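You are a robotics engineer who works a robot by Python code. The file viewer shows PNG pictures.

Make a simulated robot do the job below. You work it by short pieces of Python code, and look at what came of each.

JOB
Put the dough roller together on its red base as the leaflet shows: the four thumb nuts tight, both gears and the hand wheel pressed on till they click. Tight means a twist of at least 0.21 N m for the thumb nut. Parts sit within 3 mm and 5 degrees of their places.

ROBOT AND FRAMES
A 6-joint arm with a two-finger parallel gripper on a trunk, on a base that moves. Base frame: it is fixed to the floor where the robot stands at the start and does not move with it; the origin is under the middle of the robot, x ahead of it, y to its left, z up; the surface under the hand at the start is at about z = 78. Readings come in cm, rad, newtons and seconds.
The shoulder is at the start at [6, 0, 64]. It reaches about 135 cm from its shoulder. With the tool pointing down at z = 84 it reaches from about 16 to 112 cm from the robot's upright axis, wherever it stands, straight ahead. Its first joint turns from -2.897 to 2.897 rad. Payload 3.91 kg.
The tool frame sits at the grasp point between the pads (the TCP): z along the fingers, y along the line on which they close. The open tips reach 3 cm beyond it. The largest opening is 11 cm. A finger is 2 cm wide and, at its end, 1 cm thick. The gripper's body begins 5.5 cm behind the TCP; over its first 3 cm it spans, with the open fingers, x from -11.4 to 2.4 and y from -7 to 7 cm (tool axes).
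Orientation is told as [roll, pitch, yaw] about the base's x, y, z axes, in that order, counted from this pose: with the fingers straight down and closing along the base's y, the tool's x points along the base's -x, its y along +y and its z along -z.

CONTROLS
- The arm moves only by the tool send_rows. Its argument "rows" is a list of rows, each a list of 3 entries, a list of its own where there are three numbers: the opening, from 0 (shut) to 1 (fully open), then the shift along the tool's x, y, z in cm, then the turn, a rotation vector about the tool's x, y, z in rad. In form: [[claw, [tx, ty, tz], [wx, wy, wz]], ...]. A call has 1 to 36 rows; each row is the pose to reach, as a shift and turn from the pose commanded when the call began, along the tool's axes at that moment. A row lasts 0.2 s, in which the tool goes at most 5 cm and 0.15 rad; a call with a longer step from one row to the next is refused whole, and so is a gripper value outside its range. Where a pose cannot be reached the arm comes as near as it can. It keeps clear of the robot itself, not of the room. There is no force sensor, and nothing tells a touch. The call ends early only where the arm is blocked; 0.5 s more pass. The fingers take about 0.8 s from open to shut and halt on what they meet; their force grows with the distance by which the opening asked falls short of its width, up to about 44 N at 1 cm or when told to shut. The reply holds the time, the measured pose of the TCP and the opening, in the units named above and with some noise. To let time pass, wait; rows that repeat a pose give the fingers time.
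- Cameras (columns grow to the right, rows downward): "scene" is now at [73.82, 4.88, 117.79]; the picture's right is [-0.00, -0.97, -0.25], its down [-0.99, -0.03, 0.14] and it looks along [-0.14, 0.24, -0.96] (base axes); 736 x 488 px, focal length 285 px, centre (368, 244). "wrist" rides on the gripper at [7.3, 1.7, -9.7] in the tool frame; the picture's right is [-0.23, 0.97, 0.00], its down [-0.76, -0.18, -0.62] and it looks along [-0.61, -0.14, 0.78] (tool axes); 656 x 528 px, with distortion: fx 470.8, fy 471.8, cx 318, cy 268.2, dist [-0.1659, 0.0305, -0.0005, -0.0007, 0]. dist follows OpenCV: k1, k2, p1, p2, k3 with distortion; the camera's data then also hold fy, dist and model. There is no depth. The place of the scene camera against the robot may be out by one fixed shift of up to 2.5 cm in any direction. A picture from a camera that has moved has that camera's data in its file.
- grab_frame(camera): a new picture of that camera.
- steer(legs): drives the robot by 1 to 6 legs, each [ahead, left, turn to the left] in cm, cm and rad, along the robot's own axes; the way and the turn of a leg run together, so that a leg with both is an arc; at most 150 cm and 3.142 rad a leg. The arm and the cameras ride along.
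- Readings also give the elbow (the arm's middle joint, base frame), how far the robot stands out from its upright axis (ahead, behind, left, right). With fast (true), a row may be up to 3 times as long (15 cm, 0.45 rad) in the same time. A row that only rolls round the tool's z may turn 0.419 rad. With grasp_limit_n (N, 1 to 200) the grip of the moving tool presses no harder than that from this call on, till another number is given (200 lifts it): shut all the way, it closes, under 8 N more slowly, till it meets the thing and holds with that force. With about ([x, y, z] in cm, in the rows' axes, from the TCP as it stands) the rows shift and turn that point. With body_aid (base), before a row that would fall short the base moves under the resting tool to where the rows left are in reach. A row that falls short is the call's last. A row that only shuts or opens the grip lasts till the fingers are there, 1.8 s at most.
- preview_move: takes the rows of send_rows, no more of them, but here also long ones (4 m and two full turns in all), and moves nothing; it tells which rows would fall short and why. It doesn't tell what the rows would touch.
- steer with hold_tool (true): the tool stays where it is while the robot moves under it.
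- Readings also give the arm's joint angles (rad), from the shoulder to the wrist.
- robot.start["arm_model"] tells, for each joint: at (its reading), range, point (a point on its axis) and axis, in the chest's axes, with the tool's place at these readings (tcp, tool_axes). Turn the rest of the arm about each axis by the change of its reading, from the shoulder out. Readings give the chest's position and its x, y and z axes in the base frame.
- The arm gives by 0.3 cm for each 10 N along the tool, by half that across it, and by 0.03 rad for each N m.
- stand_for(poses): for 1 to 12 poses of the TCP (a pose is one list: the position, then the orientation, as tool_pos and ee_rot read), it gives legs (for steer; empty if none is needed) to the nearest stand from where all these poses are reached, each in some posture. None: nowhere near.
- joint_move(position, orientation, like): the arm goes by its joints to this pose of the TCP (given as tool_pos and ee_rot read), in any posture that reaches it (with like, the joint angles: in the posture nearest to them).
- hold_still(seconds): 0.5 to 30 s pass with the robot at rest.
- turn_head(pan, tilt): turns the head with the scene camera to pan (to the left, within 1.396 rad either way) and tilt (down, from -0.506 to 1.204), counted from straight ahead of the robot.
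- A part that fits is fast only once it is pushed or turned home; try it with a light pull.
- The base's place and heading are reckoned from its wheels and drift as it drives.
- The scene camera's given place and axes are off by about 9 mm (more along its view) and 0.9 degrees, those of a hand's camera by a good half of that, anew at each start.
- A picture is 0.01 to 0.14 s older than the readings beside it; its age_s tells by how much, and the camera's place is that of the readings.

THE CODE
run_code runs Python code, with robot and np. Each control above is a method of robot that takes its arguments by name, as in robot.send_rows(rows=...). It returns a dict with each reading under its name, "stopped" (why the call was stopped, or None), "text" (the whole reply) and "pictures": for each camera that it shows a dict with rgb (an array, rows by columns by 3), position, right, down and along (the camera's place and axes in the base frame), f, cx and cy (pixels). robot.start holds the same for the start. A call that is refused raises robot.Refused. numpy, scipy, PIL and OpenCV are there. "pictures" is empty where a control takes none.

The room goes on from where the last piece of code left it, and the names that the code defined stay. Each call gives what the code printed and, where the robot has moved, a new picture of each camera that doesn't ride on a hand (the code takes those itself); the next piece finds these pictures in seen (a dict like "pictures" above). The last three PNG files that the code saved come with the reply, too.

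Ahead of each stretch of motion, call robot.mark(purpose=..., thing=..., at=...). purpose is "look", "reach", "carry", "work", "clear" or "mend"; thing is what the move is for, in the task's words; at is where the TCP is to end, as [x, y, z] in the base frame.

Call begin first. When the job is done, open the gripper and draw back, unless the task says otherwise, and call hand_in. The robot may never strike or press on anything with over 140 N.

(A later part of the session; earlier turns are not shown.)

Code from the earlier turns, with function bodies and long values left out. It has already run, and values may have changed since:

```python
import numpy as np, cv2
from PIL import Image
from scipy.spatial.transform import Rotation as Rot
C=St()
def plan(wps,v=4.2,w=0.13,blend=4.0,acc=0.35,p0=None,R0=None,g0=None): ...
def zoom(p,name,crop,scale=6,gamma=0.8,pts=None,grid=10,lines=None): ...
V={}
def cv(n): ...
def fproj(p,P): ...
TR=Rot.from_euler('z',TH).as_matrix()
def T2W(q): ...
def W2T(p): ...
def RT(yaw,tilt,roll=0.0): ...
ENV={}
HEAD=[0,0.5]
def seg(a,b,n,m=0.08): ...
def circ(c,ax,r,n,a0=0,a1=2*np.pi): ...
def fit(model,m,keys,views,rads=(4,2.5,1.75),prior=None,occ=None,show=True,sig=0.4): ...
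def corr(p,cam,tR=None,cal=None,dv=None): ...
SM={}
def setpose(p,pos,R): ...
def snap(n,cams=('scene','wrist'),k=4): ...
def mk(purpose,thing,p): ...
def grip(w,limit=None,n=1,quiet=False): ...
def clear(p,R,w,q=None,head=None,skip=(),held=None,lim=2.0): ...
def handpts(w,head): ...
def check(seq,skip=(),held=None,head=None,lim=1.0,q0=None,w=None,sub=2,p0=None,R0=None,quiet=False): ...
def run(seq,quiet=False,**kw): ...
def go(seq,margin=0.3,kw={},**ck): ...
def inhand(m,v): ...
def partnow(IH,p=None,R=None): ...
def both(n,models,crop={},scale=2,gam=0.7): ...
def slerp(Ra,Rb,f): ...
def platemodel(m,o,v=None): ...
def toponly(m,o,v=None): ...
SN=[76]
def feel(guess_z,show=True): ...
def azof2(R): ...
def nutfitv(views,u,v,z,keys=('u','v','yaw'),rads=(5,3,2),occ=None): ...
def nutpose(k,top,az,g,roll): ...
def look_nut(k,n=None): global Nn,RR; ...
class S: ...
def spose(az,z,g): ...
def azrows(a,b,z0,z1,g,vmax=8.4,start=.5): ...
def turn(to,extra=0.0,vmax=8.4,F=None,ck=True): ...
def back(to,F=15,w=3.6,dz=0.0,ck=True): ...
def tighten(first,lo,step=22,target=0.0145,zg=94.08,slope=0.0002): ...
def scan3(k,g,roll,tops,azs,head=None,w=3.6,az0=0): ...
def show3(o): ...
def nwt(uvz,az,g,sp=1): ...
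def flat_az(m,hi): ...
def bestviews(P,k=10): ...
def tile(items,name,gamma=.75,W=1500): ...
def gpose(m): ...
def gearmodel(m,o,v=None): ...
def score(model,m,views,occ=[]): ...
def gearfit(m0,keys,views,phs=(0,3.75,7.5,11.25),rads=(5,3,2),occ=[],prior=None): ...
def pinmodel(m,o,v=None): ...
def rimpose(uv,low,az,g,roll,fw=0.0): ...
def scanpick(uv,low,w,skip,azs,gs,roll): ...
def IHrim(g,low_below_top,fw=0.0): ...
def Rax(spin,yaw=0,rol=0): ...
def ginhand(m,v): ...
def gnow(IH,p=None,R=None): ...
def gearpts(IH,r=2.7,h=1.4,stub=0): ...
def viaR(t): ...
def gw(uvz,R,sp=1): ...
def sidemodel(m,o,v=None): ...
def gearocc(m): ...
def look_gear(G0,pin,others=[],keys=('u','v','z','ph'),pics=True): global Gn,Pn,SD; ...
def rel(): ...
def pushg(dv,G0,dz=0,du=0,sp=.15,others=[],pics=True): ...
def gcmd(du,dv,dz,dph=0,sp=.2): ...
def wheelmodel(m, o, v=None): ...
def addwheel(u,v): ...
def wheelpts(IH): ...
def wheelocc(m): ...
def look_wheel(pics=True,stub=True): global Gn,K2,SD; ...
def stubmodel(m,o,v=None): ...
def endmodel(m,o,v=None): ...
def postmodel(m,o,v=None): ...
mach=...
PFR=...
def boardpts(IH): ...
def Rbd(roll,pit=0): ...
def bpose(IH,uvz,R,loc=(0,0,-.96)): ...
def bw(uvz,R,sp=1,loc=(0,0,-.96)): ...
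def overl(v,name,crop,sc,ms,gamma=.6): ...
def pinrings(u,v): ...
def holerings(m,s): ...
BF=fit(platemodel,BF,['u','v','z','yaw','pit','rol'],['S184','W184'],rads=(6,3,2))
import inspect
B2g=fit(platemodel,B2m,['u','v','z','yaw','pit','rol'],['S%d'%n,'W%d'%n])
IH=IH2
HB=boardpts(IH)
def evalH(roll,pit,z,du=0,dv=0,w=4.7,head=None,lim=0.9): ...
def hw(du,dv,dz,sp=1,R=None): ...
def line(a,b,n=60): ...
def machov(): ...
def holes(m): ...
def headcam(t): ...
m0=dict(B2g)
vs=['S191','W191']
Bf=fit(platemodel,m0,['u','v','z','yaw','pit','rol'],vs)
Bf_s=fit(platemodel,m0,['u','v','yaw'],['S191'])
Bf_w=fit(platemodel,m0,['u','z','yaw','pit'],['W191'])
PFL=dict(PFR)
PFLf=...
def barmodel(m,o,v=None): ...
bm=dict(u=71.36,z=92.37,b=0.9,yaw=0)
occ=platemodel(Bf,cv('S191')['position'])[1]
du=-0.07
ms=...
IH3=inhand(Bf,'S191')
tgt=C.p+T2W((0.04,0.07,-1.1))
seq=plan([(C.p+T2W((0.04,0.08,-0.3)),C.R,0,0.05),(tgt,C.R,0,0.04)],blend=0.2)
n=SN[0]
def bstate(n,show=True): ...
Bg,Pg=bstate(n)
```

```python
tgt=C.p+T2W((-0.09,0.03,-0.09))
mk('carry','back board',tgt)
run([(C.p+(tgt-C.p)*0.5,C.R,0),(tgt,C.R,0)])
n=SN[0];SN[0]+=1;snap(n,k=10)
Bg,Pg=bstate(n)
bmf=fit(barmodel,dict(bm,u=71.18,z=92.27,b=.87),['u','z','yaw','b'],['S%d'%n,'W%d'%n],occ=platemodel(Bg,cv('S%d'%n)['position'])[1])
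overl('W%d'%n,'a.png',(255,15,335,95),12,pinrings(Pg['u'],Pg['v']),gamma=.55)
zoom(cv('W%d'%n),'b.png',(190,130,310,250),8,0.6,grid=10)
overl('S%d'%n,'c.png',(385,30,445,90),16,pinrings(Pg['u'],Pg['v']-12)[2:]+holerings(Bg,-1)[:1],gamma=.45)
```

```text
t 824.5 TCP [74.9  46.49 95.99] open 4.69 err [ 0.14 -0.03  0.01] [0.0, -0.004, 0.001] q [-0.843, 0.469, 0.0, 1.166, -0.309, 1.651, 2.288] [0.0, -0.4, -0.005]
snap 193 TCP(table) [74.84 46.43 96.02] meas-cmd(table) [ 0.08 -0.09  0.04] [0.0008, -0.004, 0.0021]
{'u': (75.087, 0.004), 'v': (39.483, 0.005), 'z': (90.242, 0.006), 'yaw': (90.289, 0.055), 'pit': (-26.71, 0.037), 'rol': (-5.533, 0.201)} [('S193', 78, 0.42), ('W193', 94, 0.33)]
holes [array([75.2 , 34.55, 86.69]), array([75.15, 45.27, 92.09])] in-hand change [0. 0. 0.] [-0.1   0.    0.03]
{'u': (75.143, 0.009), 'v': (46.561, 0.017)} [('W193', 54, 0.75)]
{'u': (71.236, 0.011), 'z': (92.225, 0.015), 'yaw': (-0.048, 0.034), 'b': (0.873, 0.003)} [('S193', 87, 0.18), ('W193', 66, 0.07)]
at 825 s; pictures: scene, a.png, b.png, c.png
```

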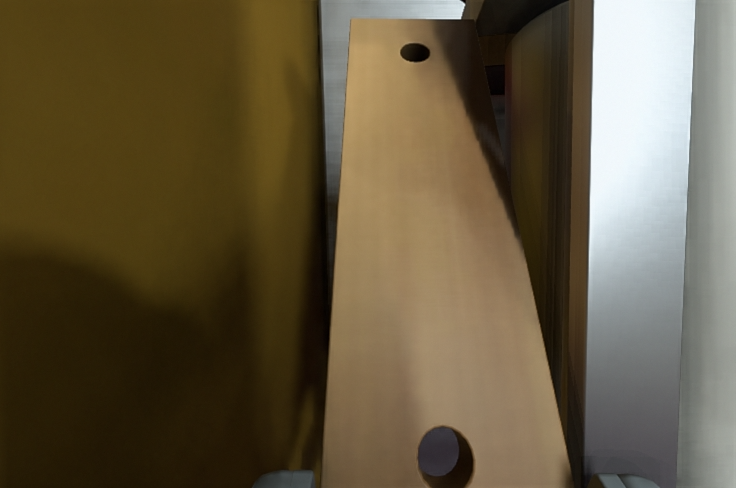

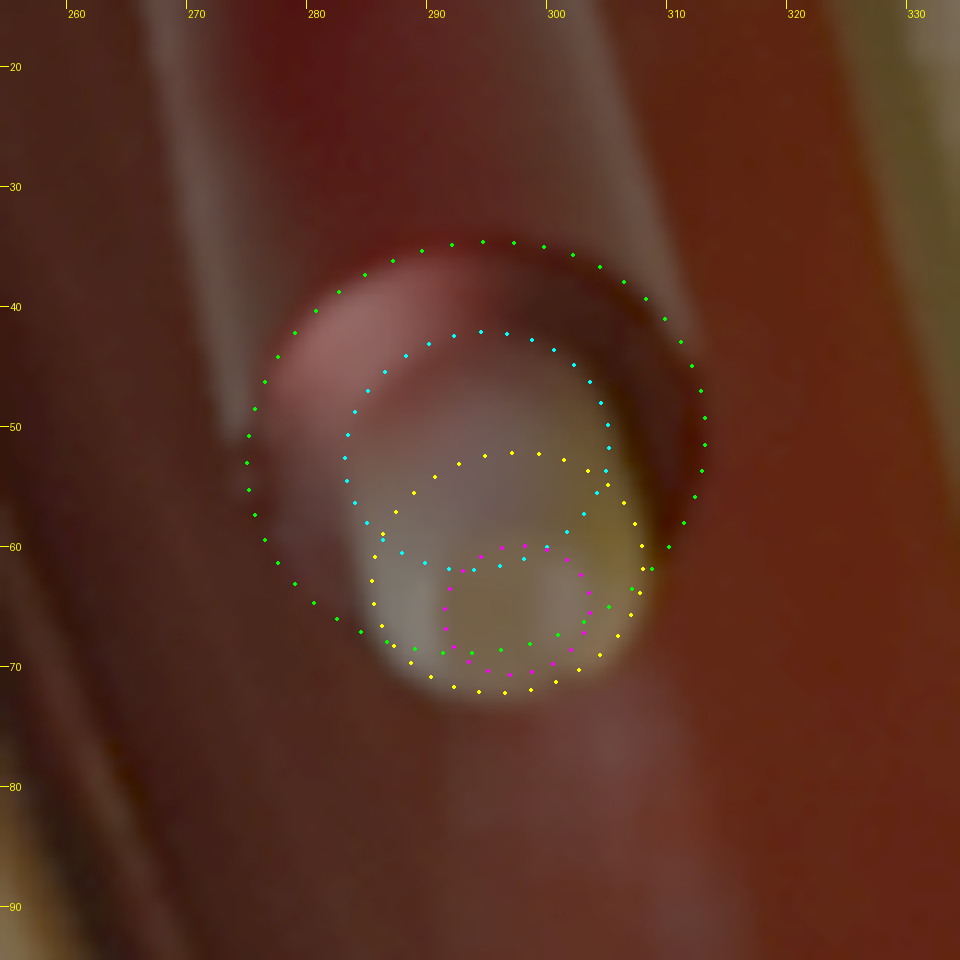

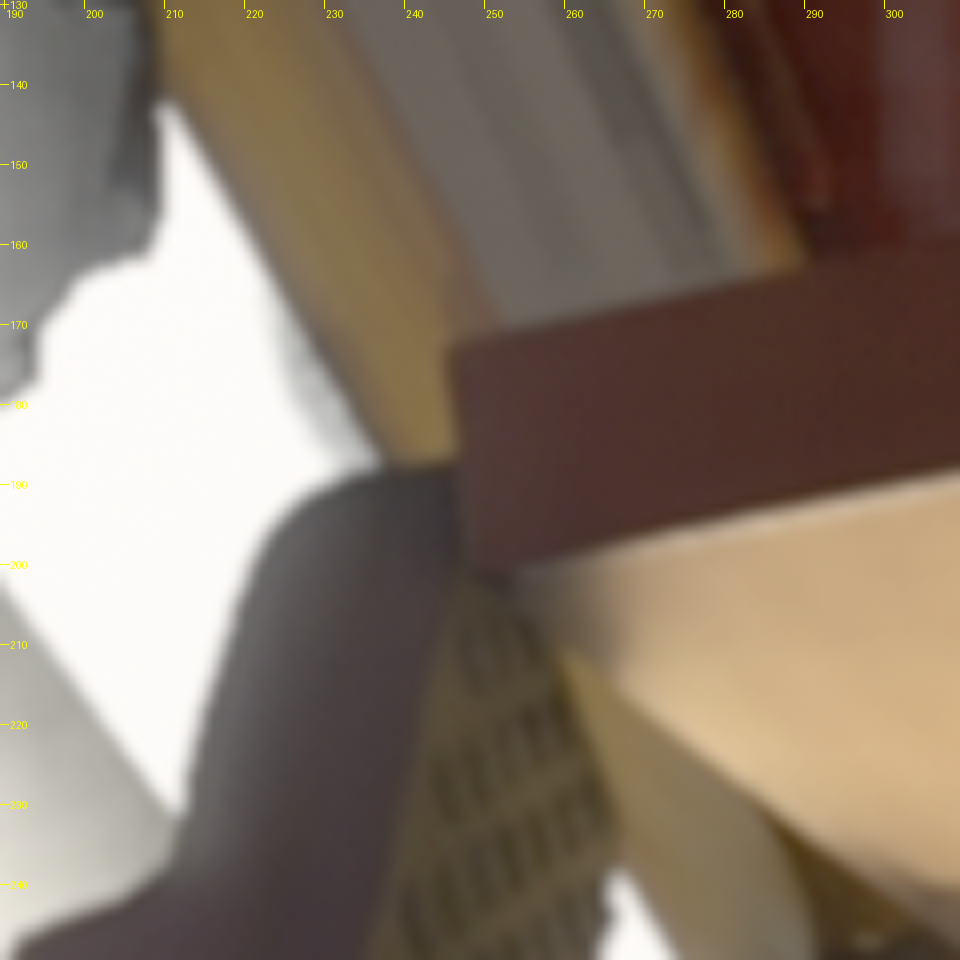

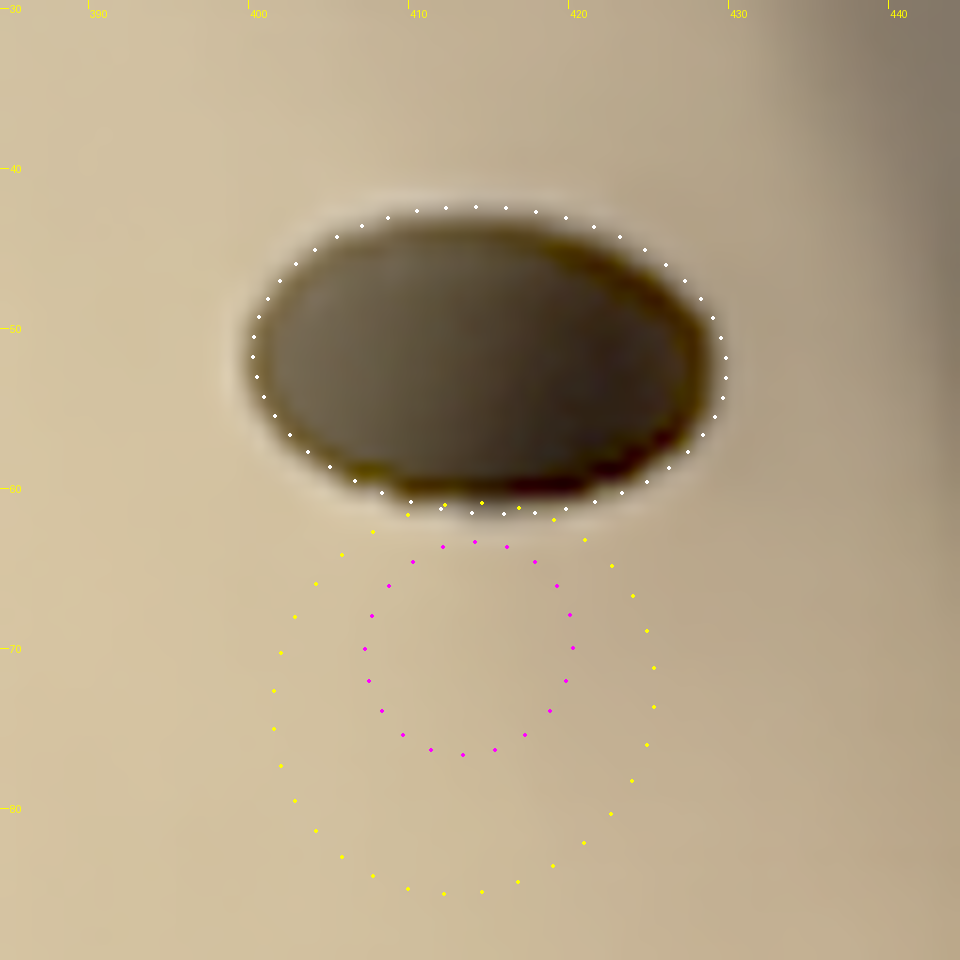

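```python
q=np.array(C.last['joint angles'])
for w in(4.7,5.4,5.8,6.2):
    P=W2T(C.mp)+handpts(w,HEAD)['finger']@(TR.T@C.mR).T;Pi=P[P[:,0]<75]
    print(w,'inner finger lowest',Pi[Pi[:,2].argmin()],clear(C.mp,C.mR,w,q,None,(),None,1.5))
```

```text
4.7 inner finger lowest [71.79 46.47 92.53] {('finger', 'barF'): 0.13, ('finger', 'nutFL'): 1.39, ('rail', 'wall'): 0.37, ('head', 'ledge'): 1.48}
5.4 inner finger lowest [71.44 46.48 92.5 ] {('finger', 'white'): 1.41, ('finger', 'barF'): 0.1, ('finger', 'nutFL'): 1.36, ('rail', 'wall'): 0.37, ('head', 'ledge'): 1.48}
5.8 inner finger lowest [71.24 46.49 92.48] {('finger', 'wall'): 1.4, ('finger', 'white'): 1.25, ('finger', 'barF'): 0.08, ('finger', 'nutFL'): 1.36, ('rail', 'wall'): 0.37, ('head', 'ledge'): 1.48}
6.2 inner finger lowest [71.04 46.49 92.46] {('finger', 'wall'): 1.2, ('finger', 'white'): 1.09, ('finger', 'barF'): 0.06, ('finger', 'nutFL'): 1.36, ('rail', 'wall'): 0.37, ('head', 'ledge'): 1.48}
at 825 s; pictures: none, as the robot has not moved
```

```python
mk('clear','back board',C.p)
grip(5.9)
n=SN[0];SN[0]+=1;snap(n,k=6)
BB=dict(BF);BB.update(u=75.13,v=40.48,z=87.14,yaw=90,pit=0,rol=0)
both(n,[(platemodel,BB)],scale=2)
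```

```text
t 825.1 TCP [74.67 46.28 96.  ] open 5.88 err [-0.08 -0.24  0.02] [-0.003, -0.003, 0.0] q [-0.843, 0.469, 0.0, 1.169, -0.309, 1.651, 2.29] [0.0, -0.4, -0.005]
snap 194 TCP(table) [74.67 46.31 95.97] meas-cmd(table) [-0.08 -0.21 -0.01] [-0.0011, -0.0025, 0.0016]
at 825 s; pictures: scene, a.png, b.png
```

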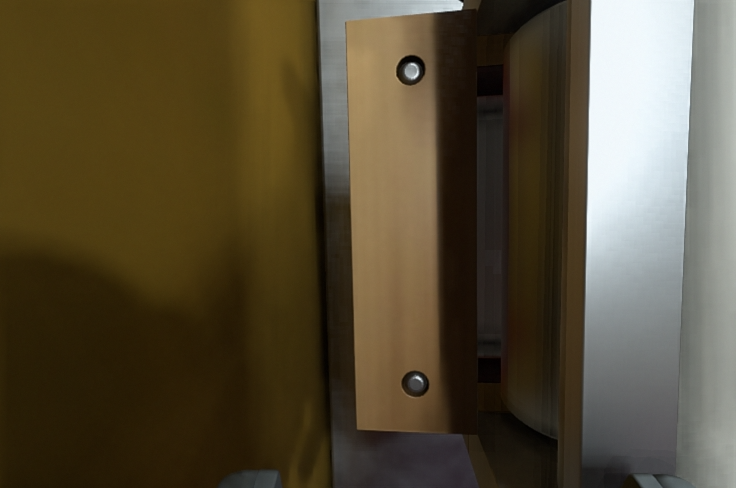

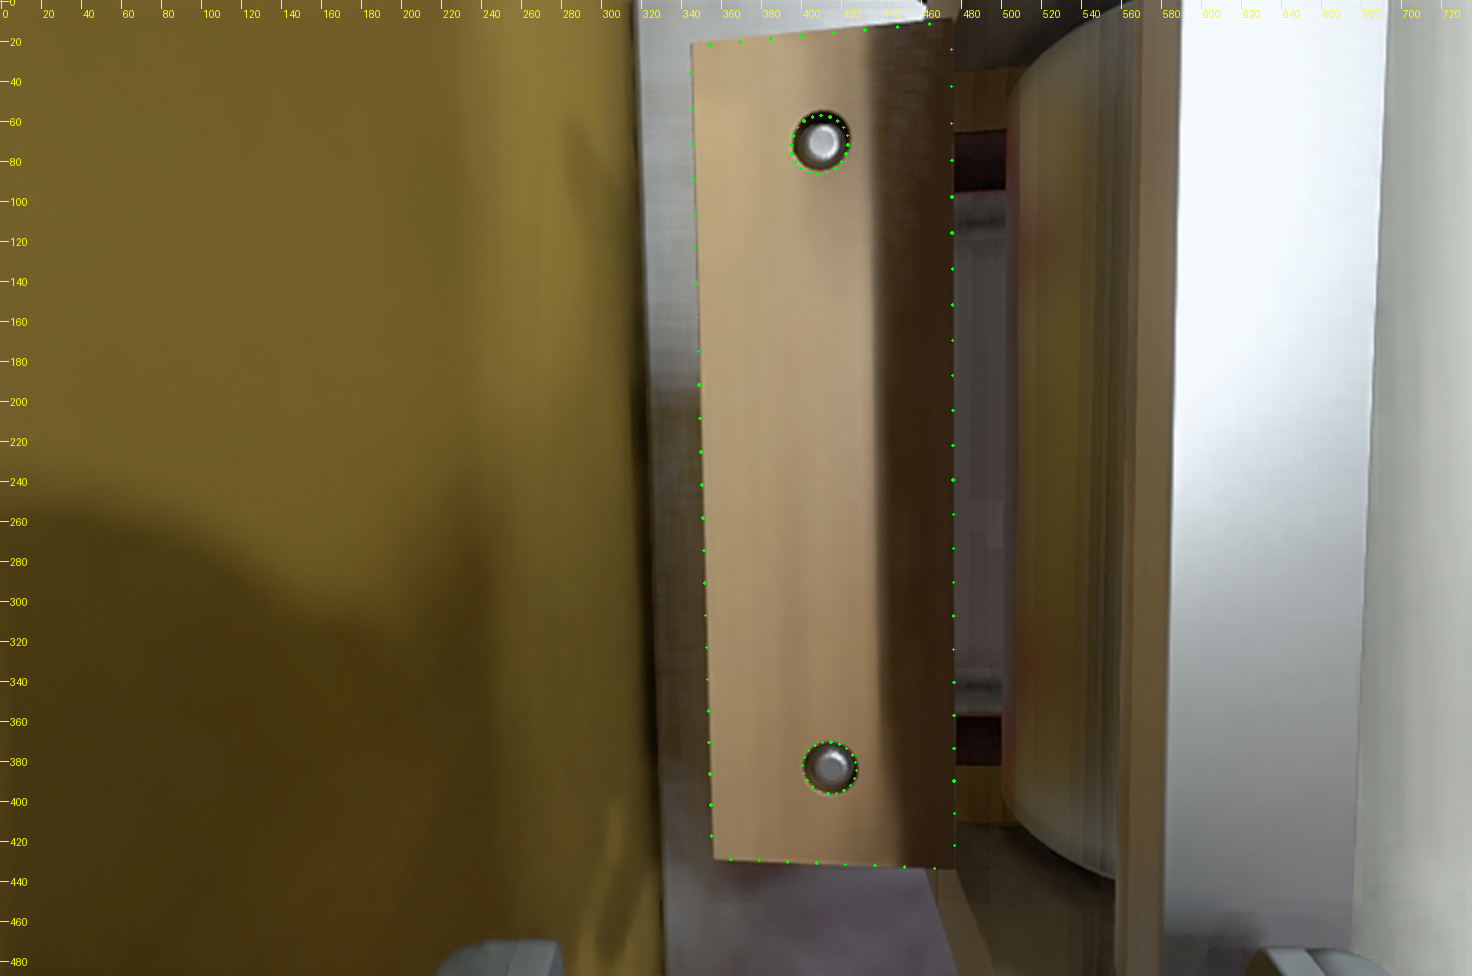

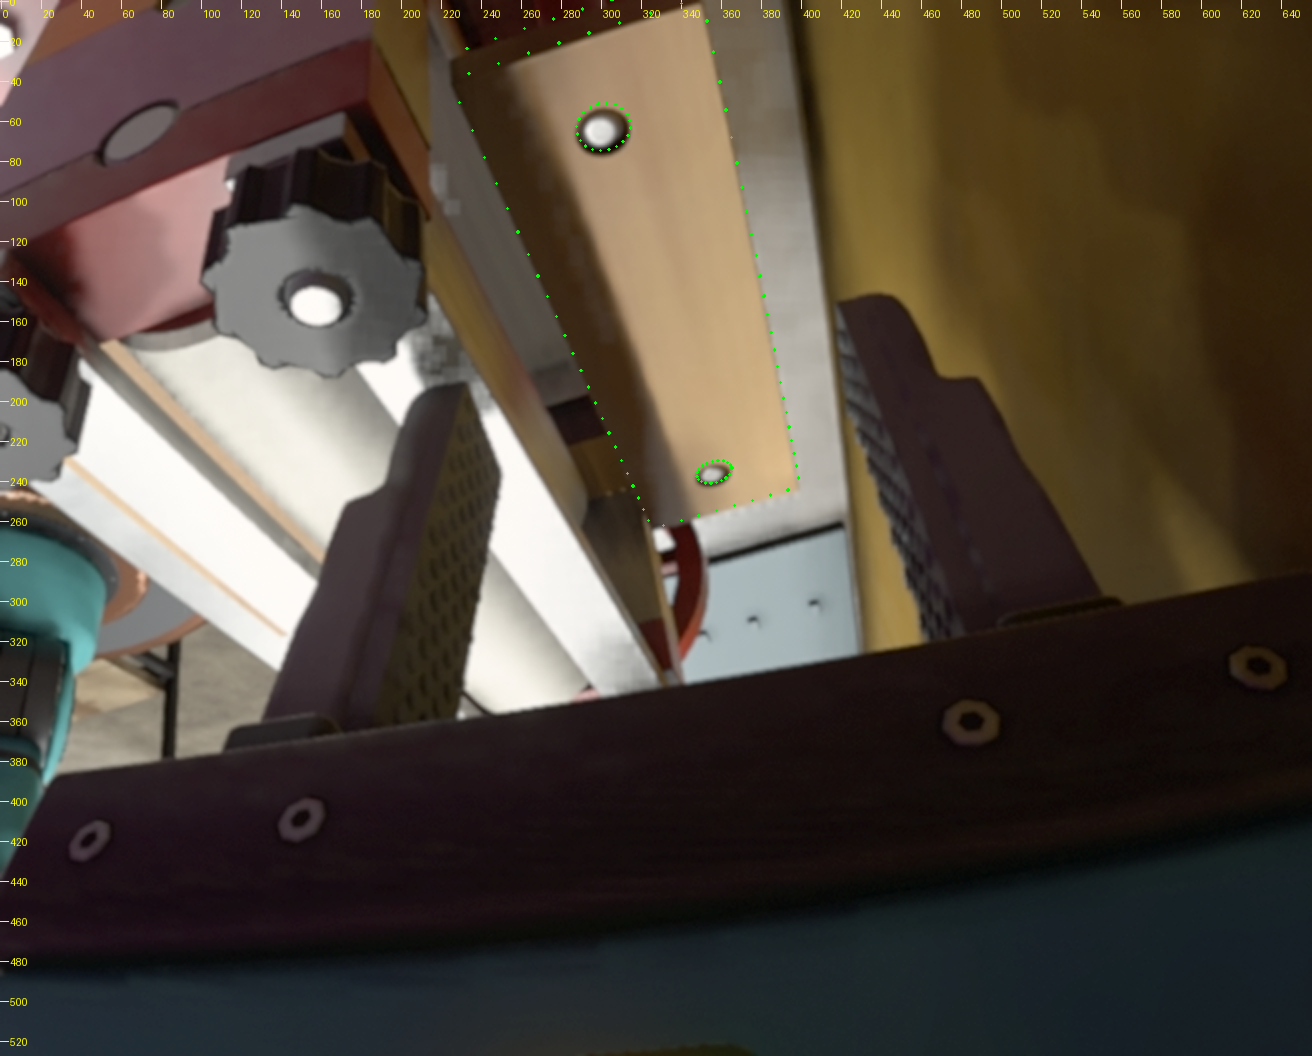

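```python
BBf=fit(platemodel,BB,['u','v','z','yaw','pit','rol'],['S194','W194'])
ENV['bB']=('b',np.array([72.7,32.4,86.15]),np.array([77.6,48.5,87.2]))
import glob,os
print(sorted(glob.glob('*.png'),key=os.path.getmtime)[-60:])
print([k for k in V if k.startswith('S')][:40])
```

```text
{'u': (75.101, 0.004), 'v': (40.432, 0.006), 'z': (87.208, 0.008), 'yaw': (89.988, 0.045), 'pit': (-0.108, 0.067), 'rol': (-0.433, 0.395)} [('S194', 96, 0.29), ('W194', 89, 0.33)]
['w.png', 'c.png', 'a.png', 'b.png']
['S0', 'S1', 'S2', 'S3', 'S4', 'S5', 'S6', 'S7', 'S8', 'S9', 'S10', 'S11', 'S12', 'S13', 'S14', 'S15', 'S16', 'S17', 'S18', 'S19', 'S20', 'S21', 'S22', 'S23', 'S24', 'S25', 'S26', 'S27', 'S28', 'S29', 'S30', 'S31', 'S32', 'S33', 'S34', 'S35', 'S36', 'S37', 'S38', 'S39']
at 825 s; pictures: none, as the robot has not moved
```

```python
bv=bestviews((73,15,124),8);print(bv)
names=[b[1] for b in bv[:2]]
for nm,f in zip(names,('a.png','b.png')):
    im=Image.fromarray(V[nm]['p']['rgb']);im.resize((im.width*2,im.height*2),Image.LANCZOS).save(f)
Image.open('w.png').save('c.png')
```

```text
[(np.float64(12.1), 'S3', (312, 287), [0.87, 0.18, -0.46]), (np.float64(11.8), 'W3', (417, 209), [1.0, 0.07, 0.06]), (np.float64(6.0), 'W103', (468, 435), [0.4, 0.72, 0.57]), (np.float64(6.0), 'W102', (472, 419), [0.41, 0.73, 0.54])]
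at 825 s; pictures: a.png, b.png, c.png
```

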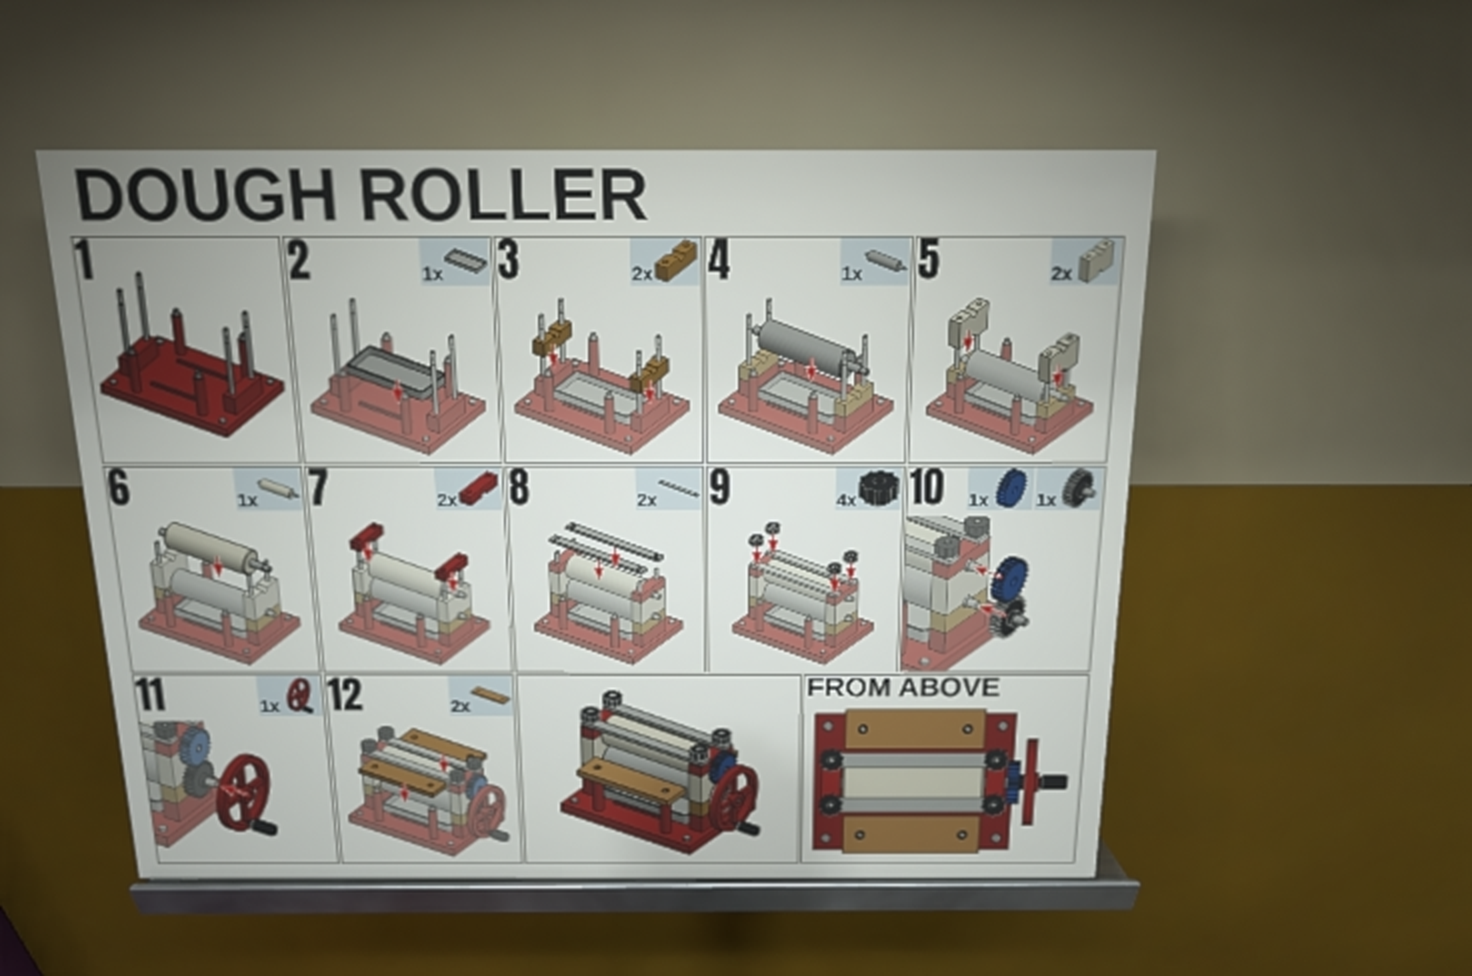

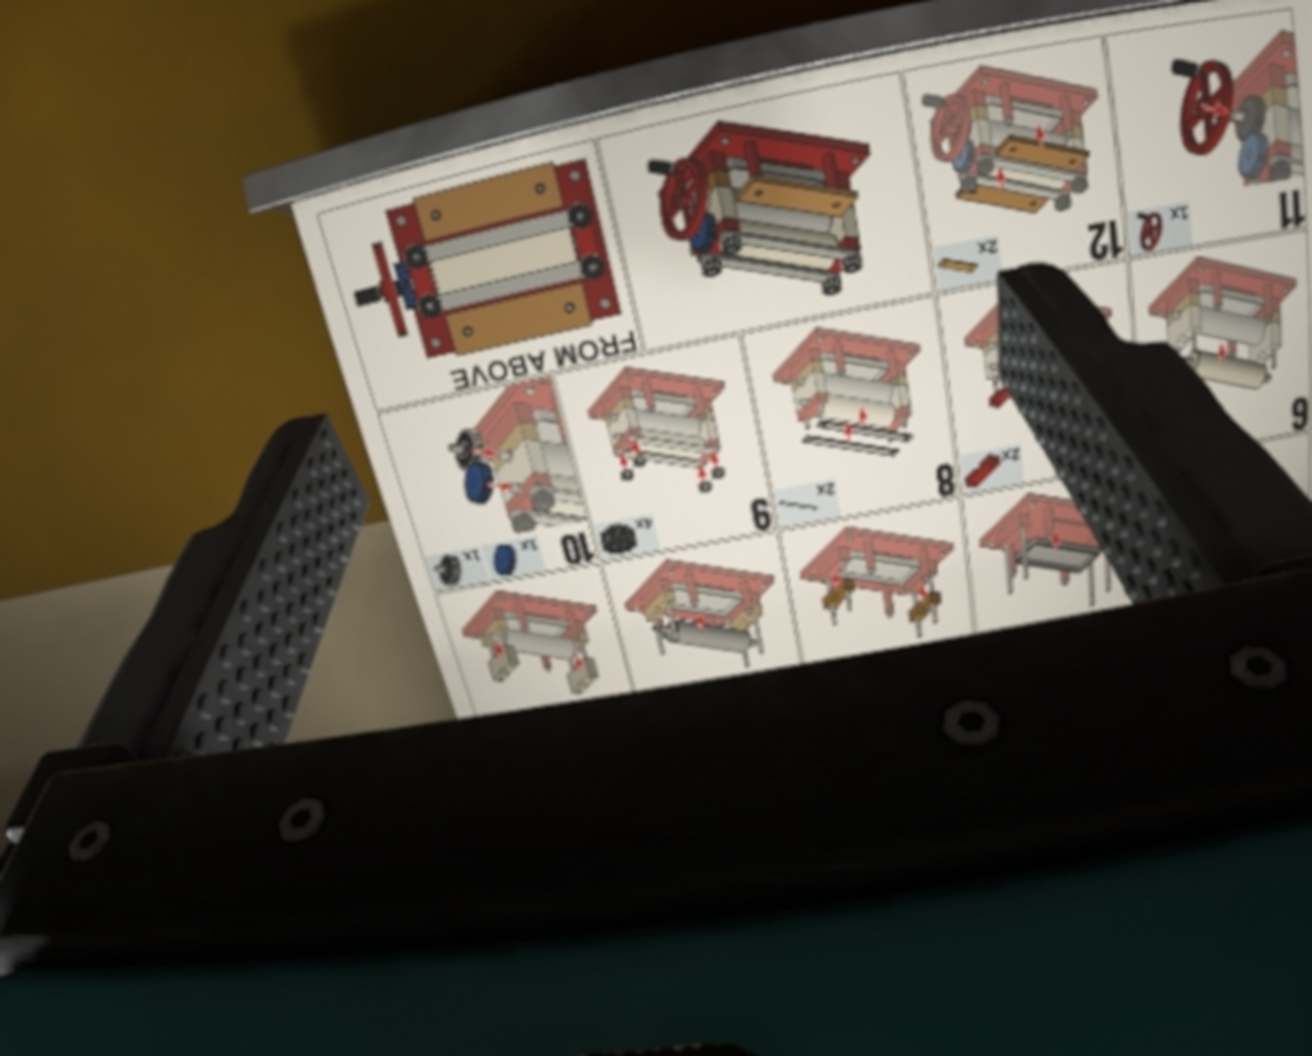

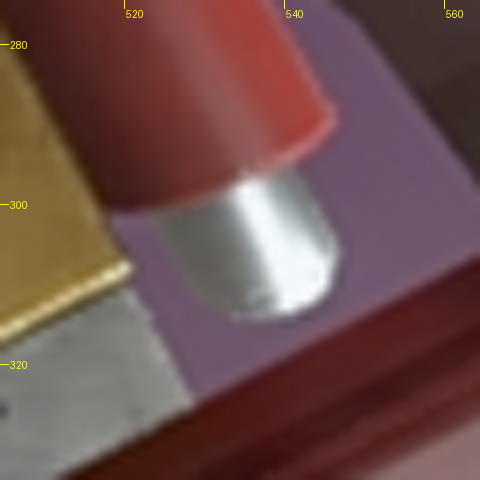

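```python
Rend=RT(15,58,0)
wps=[(C.p+T2W((-0.6,0.5,3.2)),C.R,C.g,0.3),(T2W((63,45.5,101)),slerp(C.R,Rend,0.08),0.7,0.7),(T2W((53,40,103)),slerp(C.R,Rend,0.55),1.0,1),(T2W((47,33,101)),Rend,1.0,1)]
seq=plan(wps,blend=3)
print(check(seq,lim=2.5))
pc,Rc=SM[(0.0,0.38)];p=dict(V['S194']['p']);setpose(p,wps[-1][0]+Rend@pc,Rend@Rc);qq=corr(p,'scene')
print(fproj(qq,np.array([T2W(a) for a in [(68.5,40.4,88),(60,29,79),(60,52,79),(68.5,22,80),(71,50,94),(77,32,87)]])).round(0))
```

```text
22 rows; q end [-1.04 -0.35  0.    2.17 -0.97  0.64  1.22] margins [1.76 1.12 0.39 1.89 0.3  0.72] min|q5| 0.64 max dq 0.1 
  near: ['rail-wall 0.52@0', 'finger-barF 0.54@0', 'finger-nutFL 1.35@0', 'finger-white 1.42@0', 'finger-wall 1.53@0', 'head-ledge 1.66@0', 'cam-lwall 2.21@2', 'finger-rodFL 2.27@0', 'finger-capL 2.44@0']
0.52
[[351. 193.]
 [446. 348.]
 [227. 289.]
 [525. 282.]
 [247.  99.]
 [452. 160.]]
at 825 s; pictures: none, as the robot has not moved
```

```python
mk('clear','back board',wps[-1][0])
go(seq,0.4,lim=2.5)
n=SN[0];SN[0]+=1;snap(n,k=6)
zoom(cv('S%d'%n),'a.png',(190,60,570,380),4,0.75,grid=20)
im=Image.fromarray(V['W%d'%n]['p']['rgb'][::-1,::-1]);im.resize((im.width*2,im.height*2),Image.LANCZOS).save('b.png')
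```

```text
22 rows; q end [-1.04 -0.35  0.    2.17 -0.97  0.64  1.22] margins [1.76 1.12 0.39 1.89 0.3  0.72] min|q5| 0.64 max dq 0.1 
  near: ['rail-wall 0.52@0', 'finger-barF 0.54@0', 'finger-nutFL 1.35@0', 'finger-white 1.42@0', 'finger-wall 1.53@0', 'head-ledge 1.66@0', 'cam-lwall 2.21@2', 'finger-rodFL 2.27@0', 'finger-capL 2.44@0']
t 830.1 TCP [ 46.95  32.78 101.  ] open 10.89 err [-0.05 -0.22  0.  ] [0.0, 0.0, -0.002] q [-1.045, -0.353, 0.0, 2.178, -0.969, 0.639, 1.223] [0.0, -0.4, -0.005]
snap 195 TCP(table) [ 46.95  32.74 100.97] meas-cmd(table) [-0.05 -0.26 -0.03] [-0.0003, 0.0018, -0.0006]
at 830 s; pictures: scene, a.png, b.png
```

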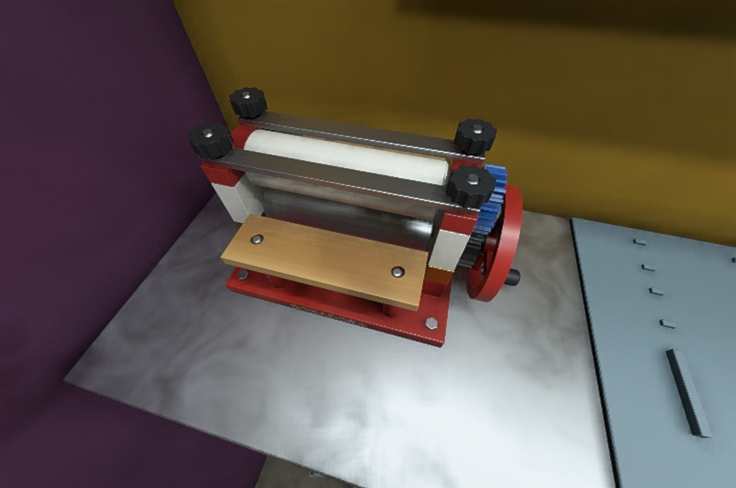

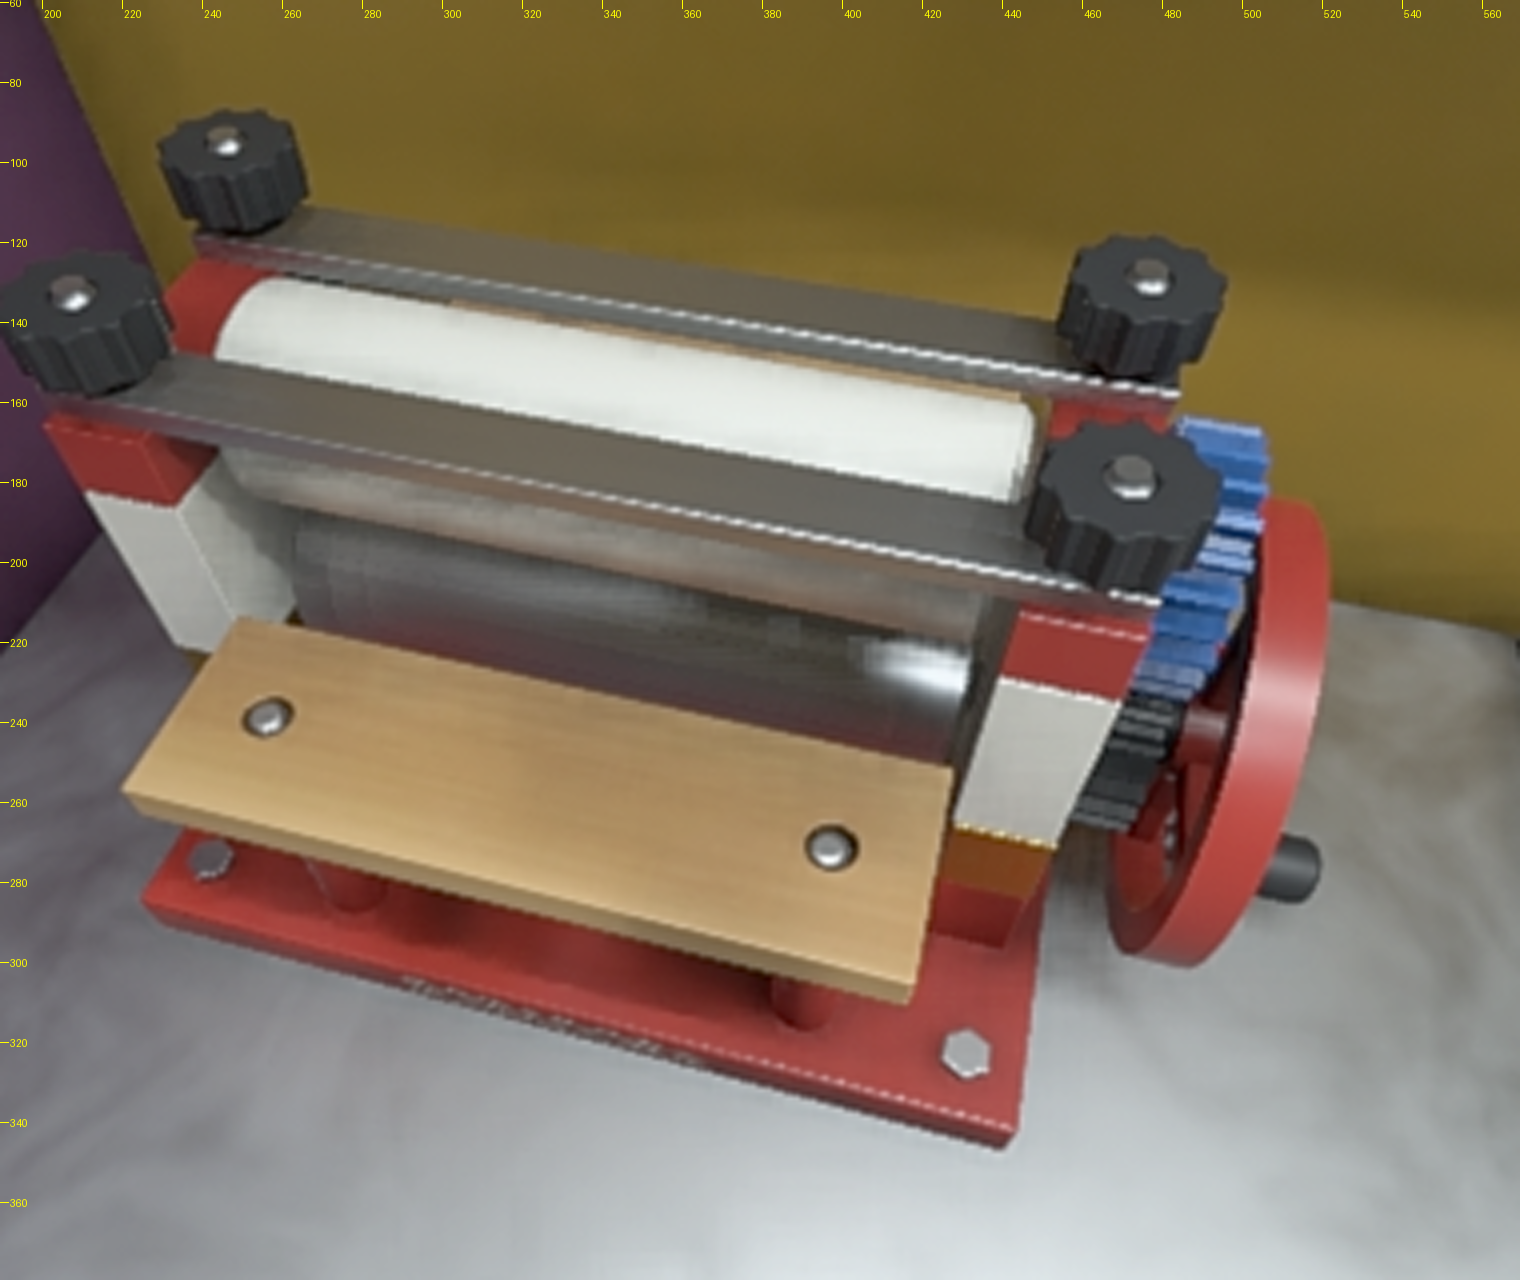

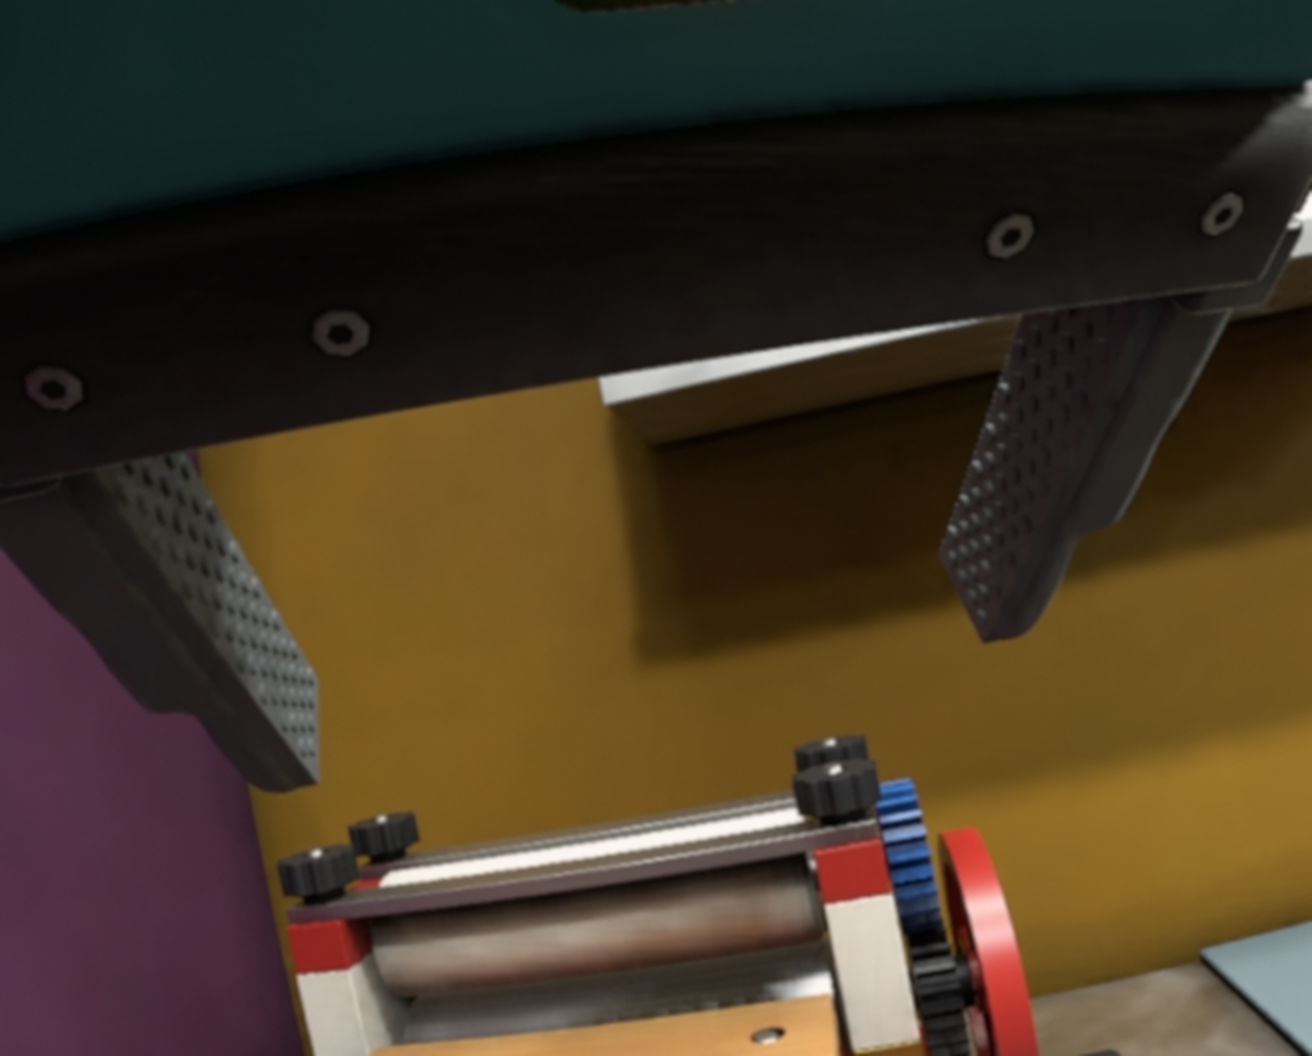

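```python
BFf=fit(platemodel,BF,['u','v','z','yaw'],['S195','W195'])
Y=TR[:,1];Z=[0,0,1]
ms=[(circ(T2W((68.5,v,84.95)),Y,5.4,160)[0],(255,255,0)) for v in(26.4,27.65)]+[(circ(T2W((68.5,v,z)),Y,2.7,70)[0],(0,255,255)) for v in(28.2,29.7) for z in(84.95,89.97)]
ms+=[(circ(T2W((u,v,94.1)),Z,1.4,30)[0],(0,255,0)) for u in(65.76,71.36) for v in(30.95,49.93)]
ms+=[(line((77.5,32.45,87.18),(77.5,48.41,87.18),30),(255,0,255))]
overl('S195','a.png',(280,100,540,320),5,ms,gamma=.7)
overl('W195','b.png',(110,0,290,170),6,ms,gamma=.6);Image.open('b.png').rotate(180).save('b.png')
```

```text
{'u': (61.949, 0.012), 'v': (40.389, 0.011), 'z': (87.192, 0.013), 'yaw': (90.121, 0.089)} [('S195', 134, 0.13), ('W195', 46, 0.18)]
at 830 s; pictures: a.png, b.png
```

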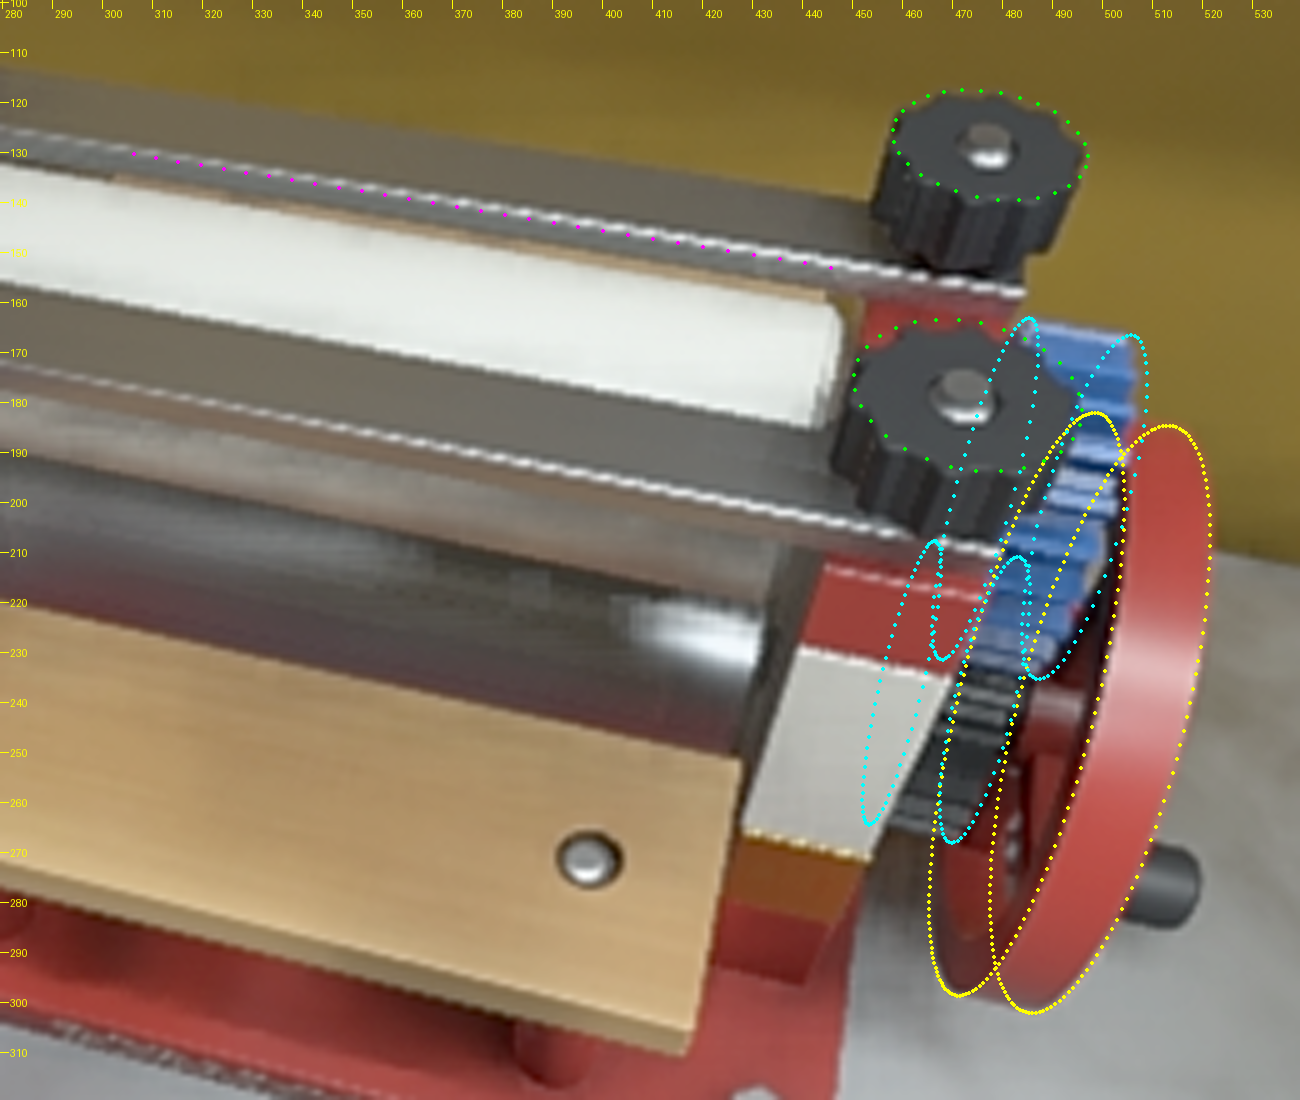

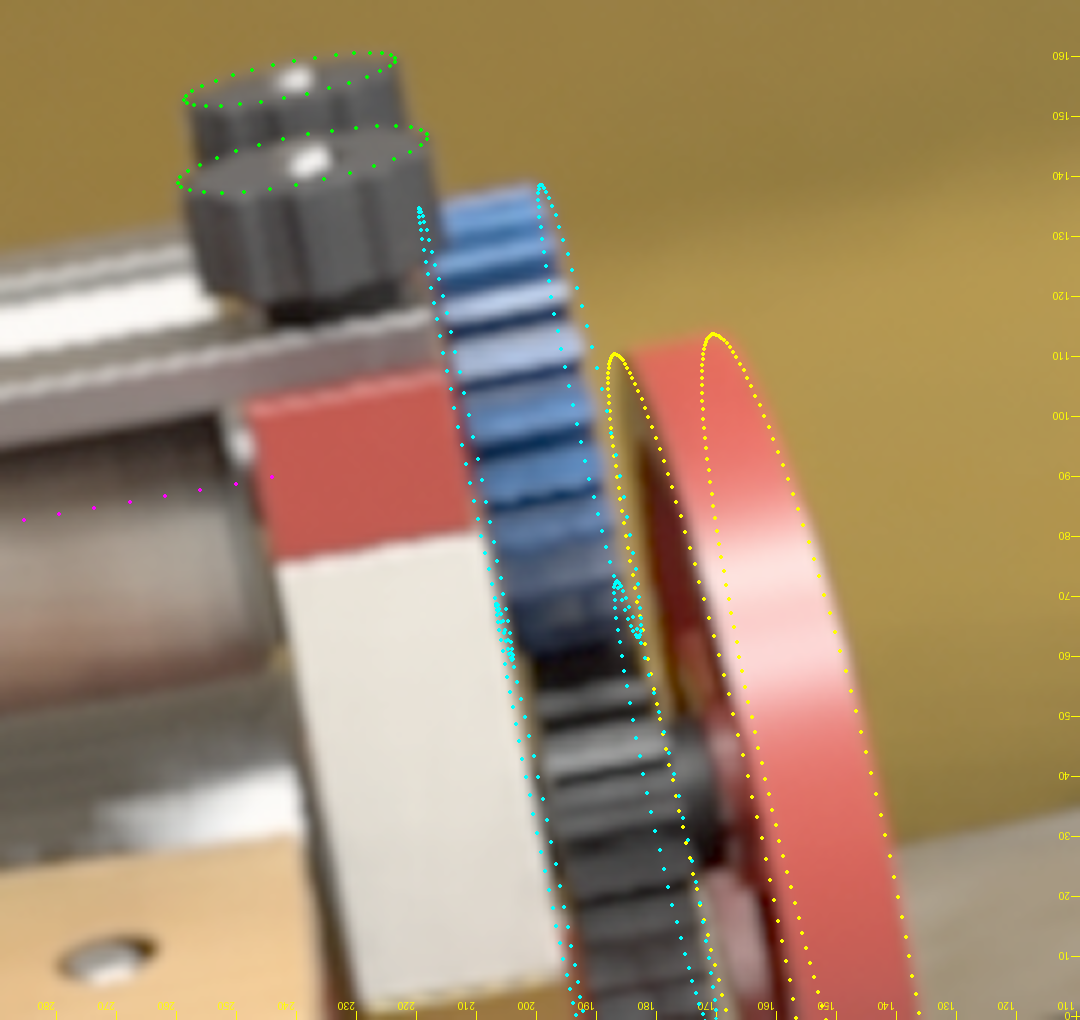

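Request:
hand_in()

```text
Handed in.
```

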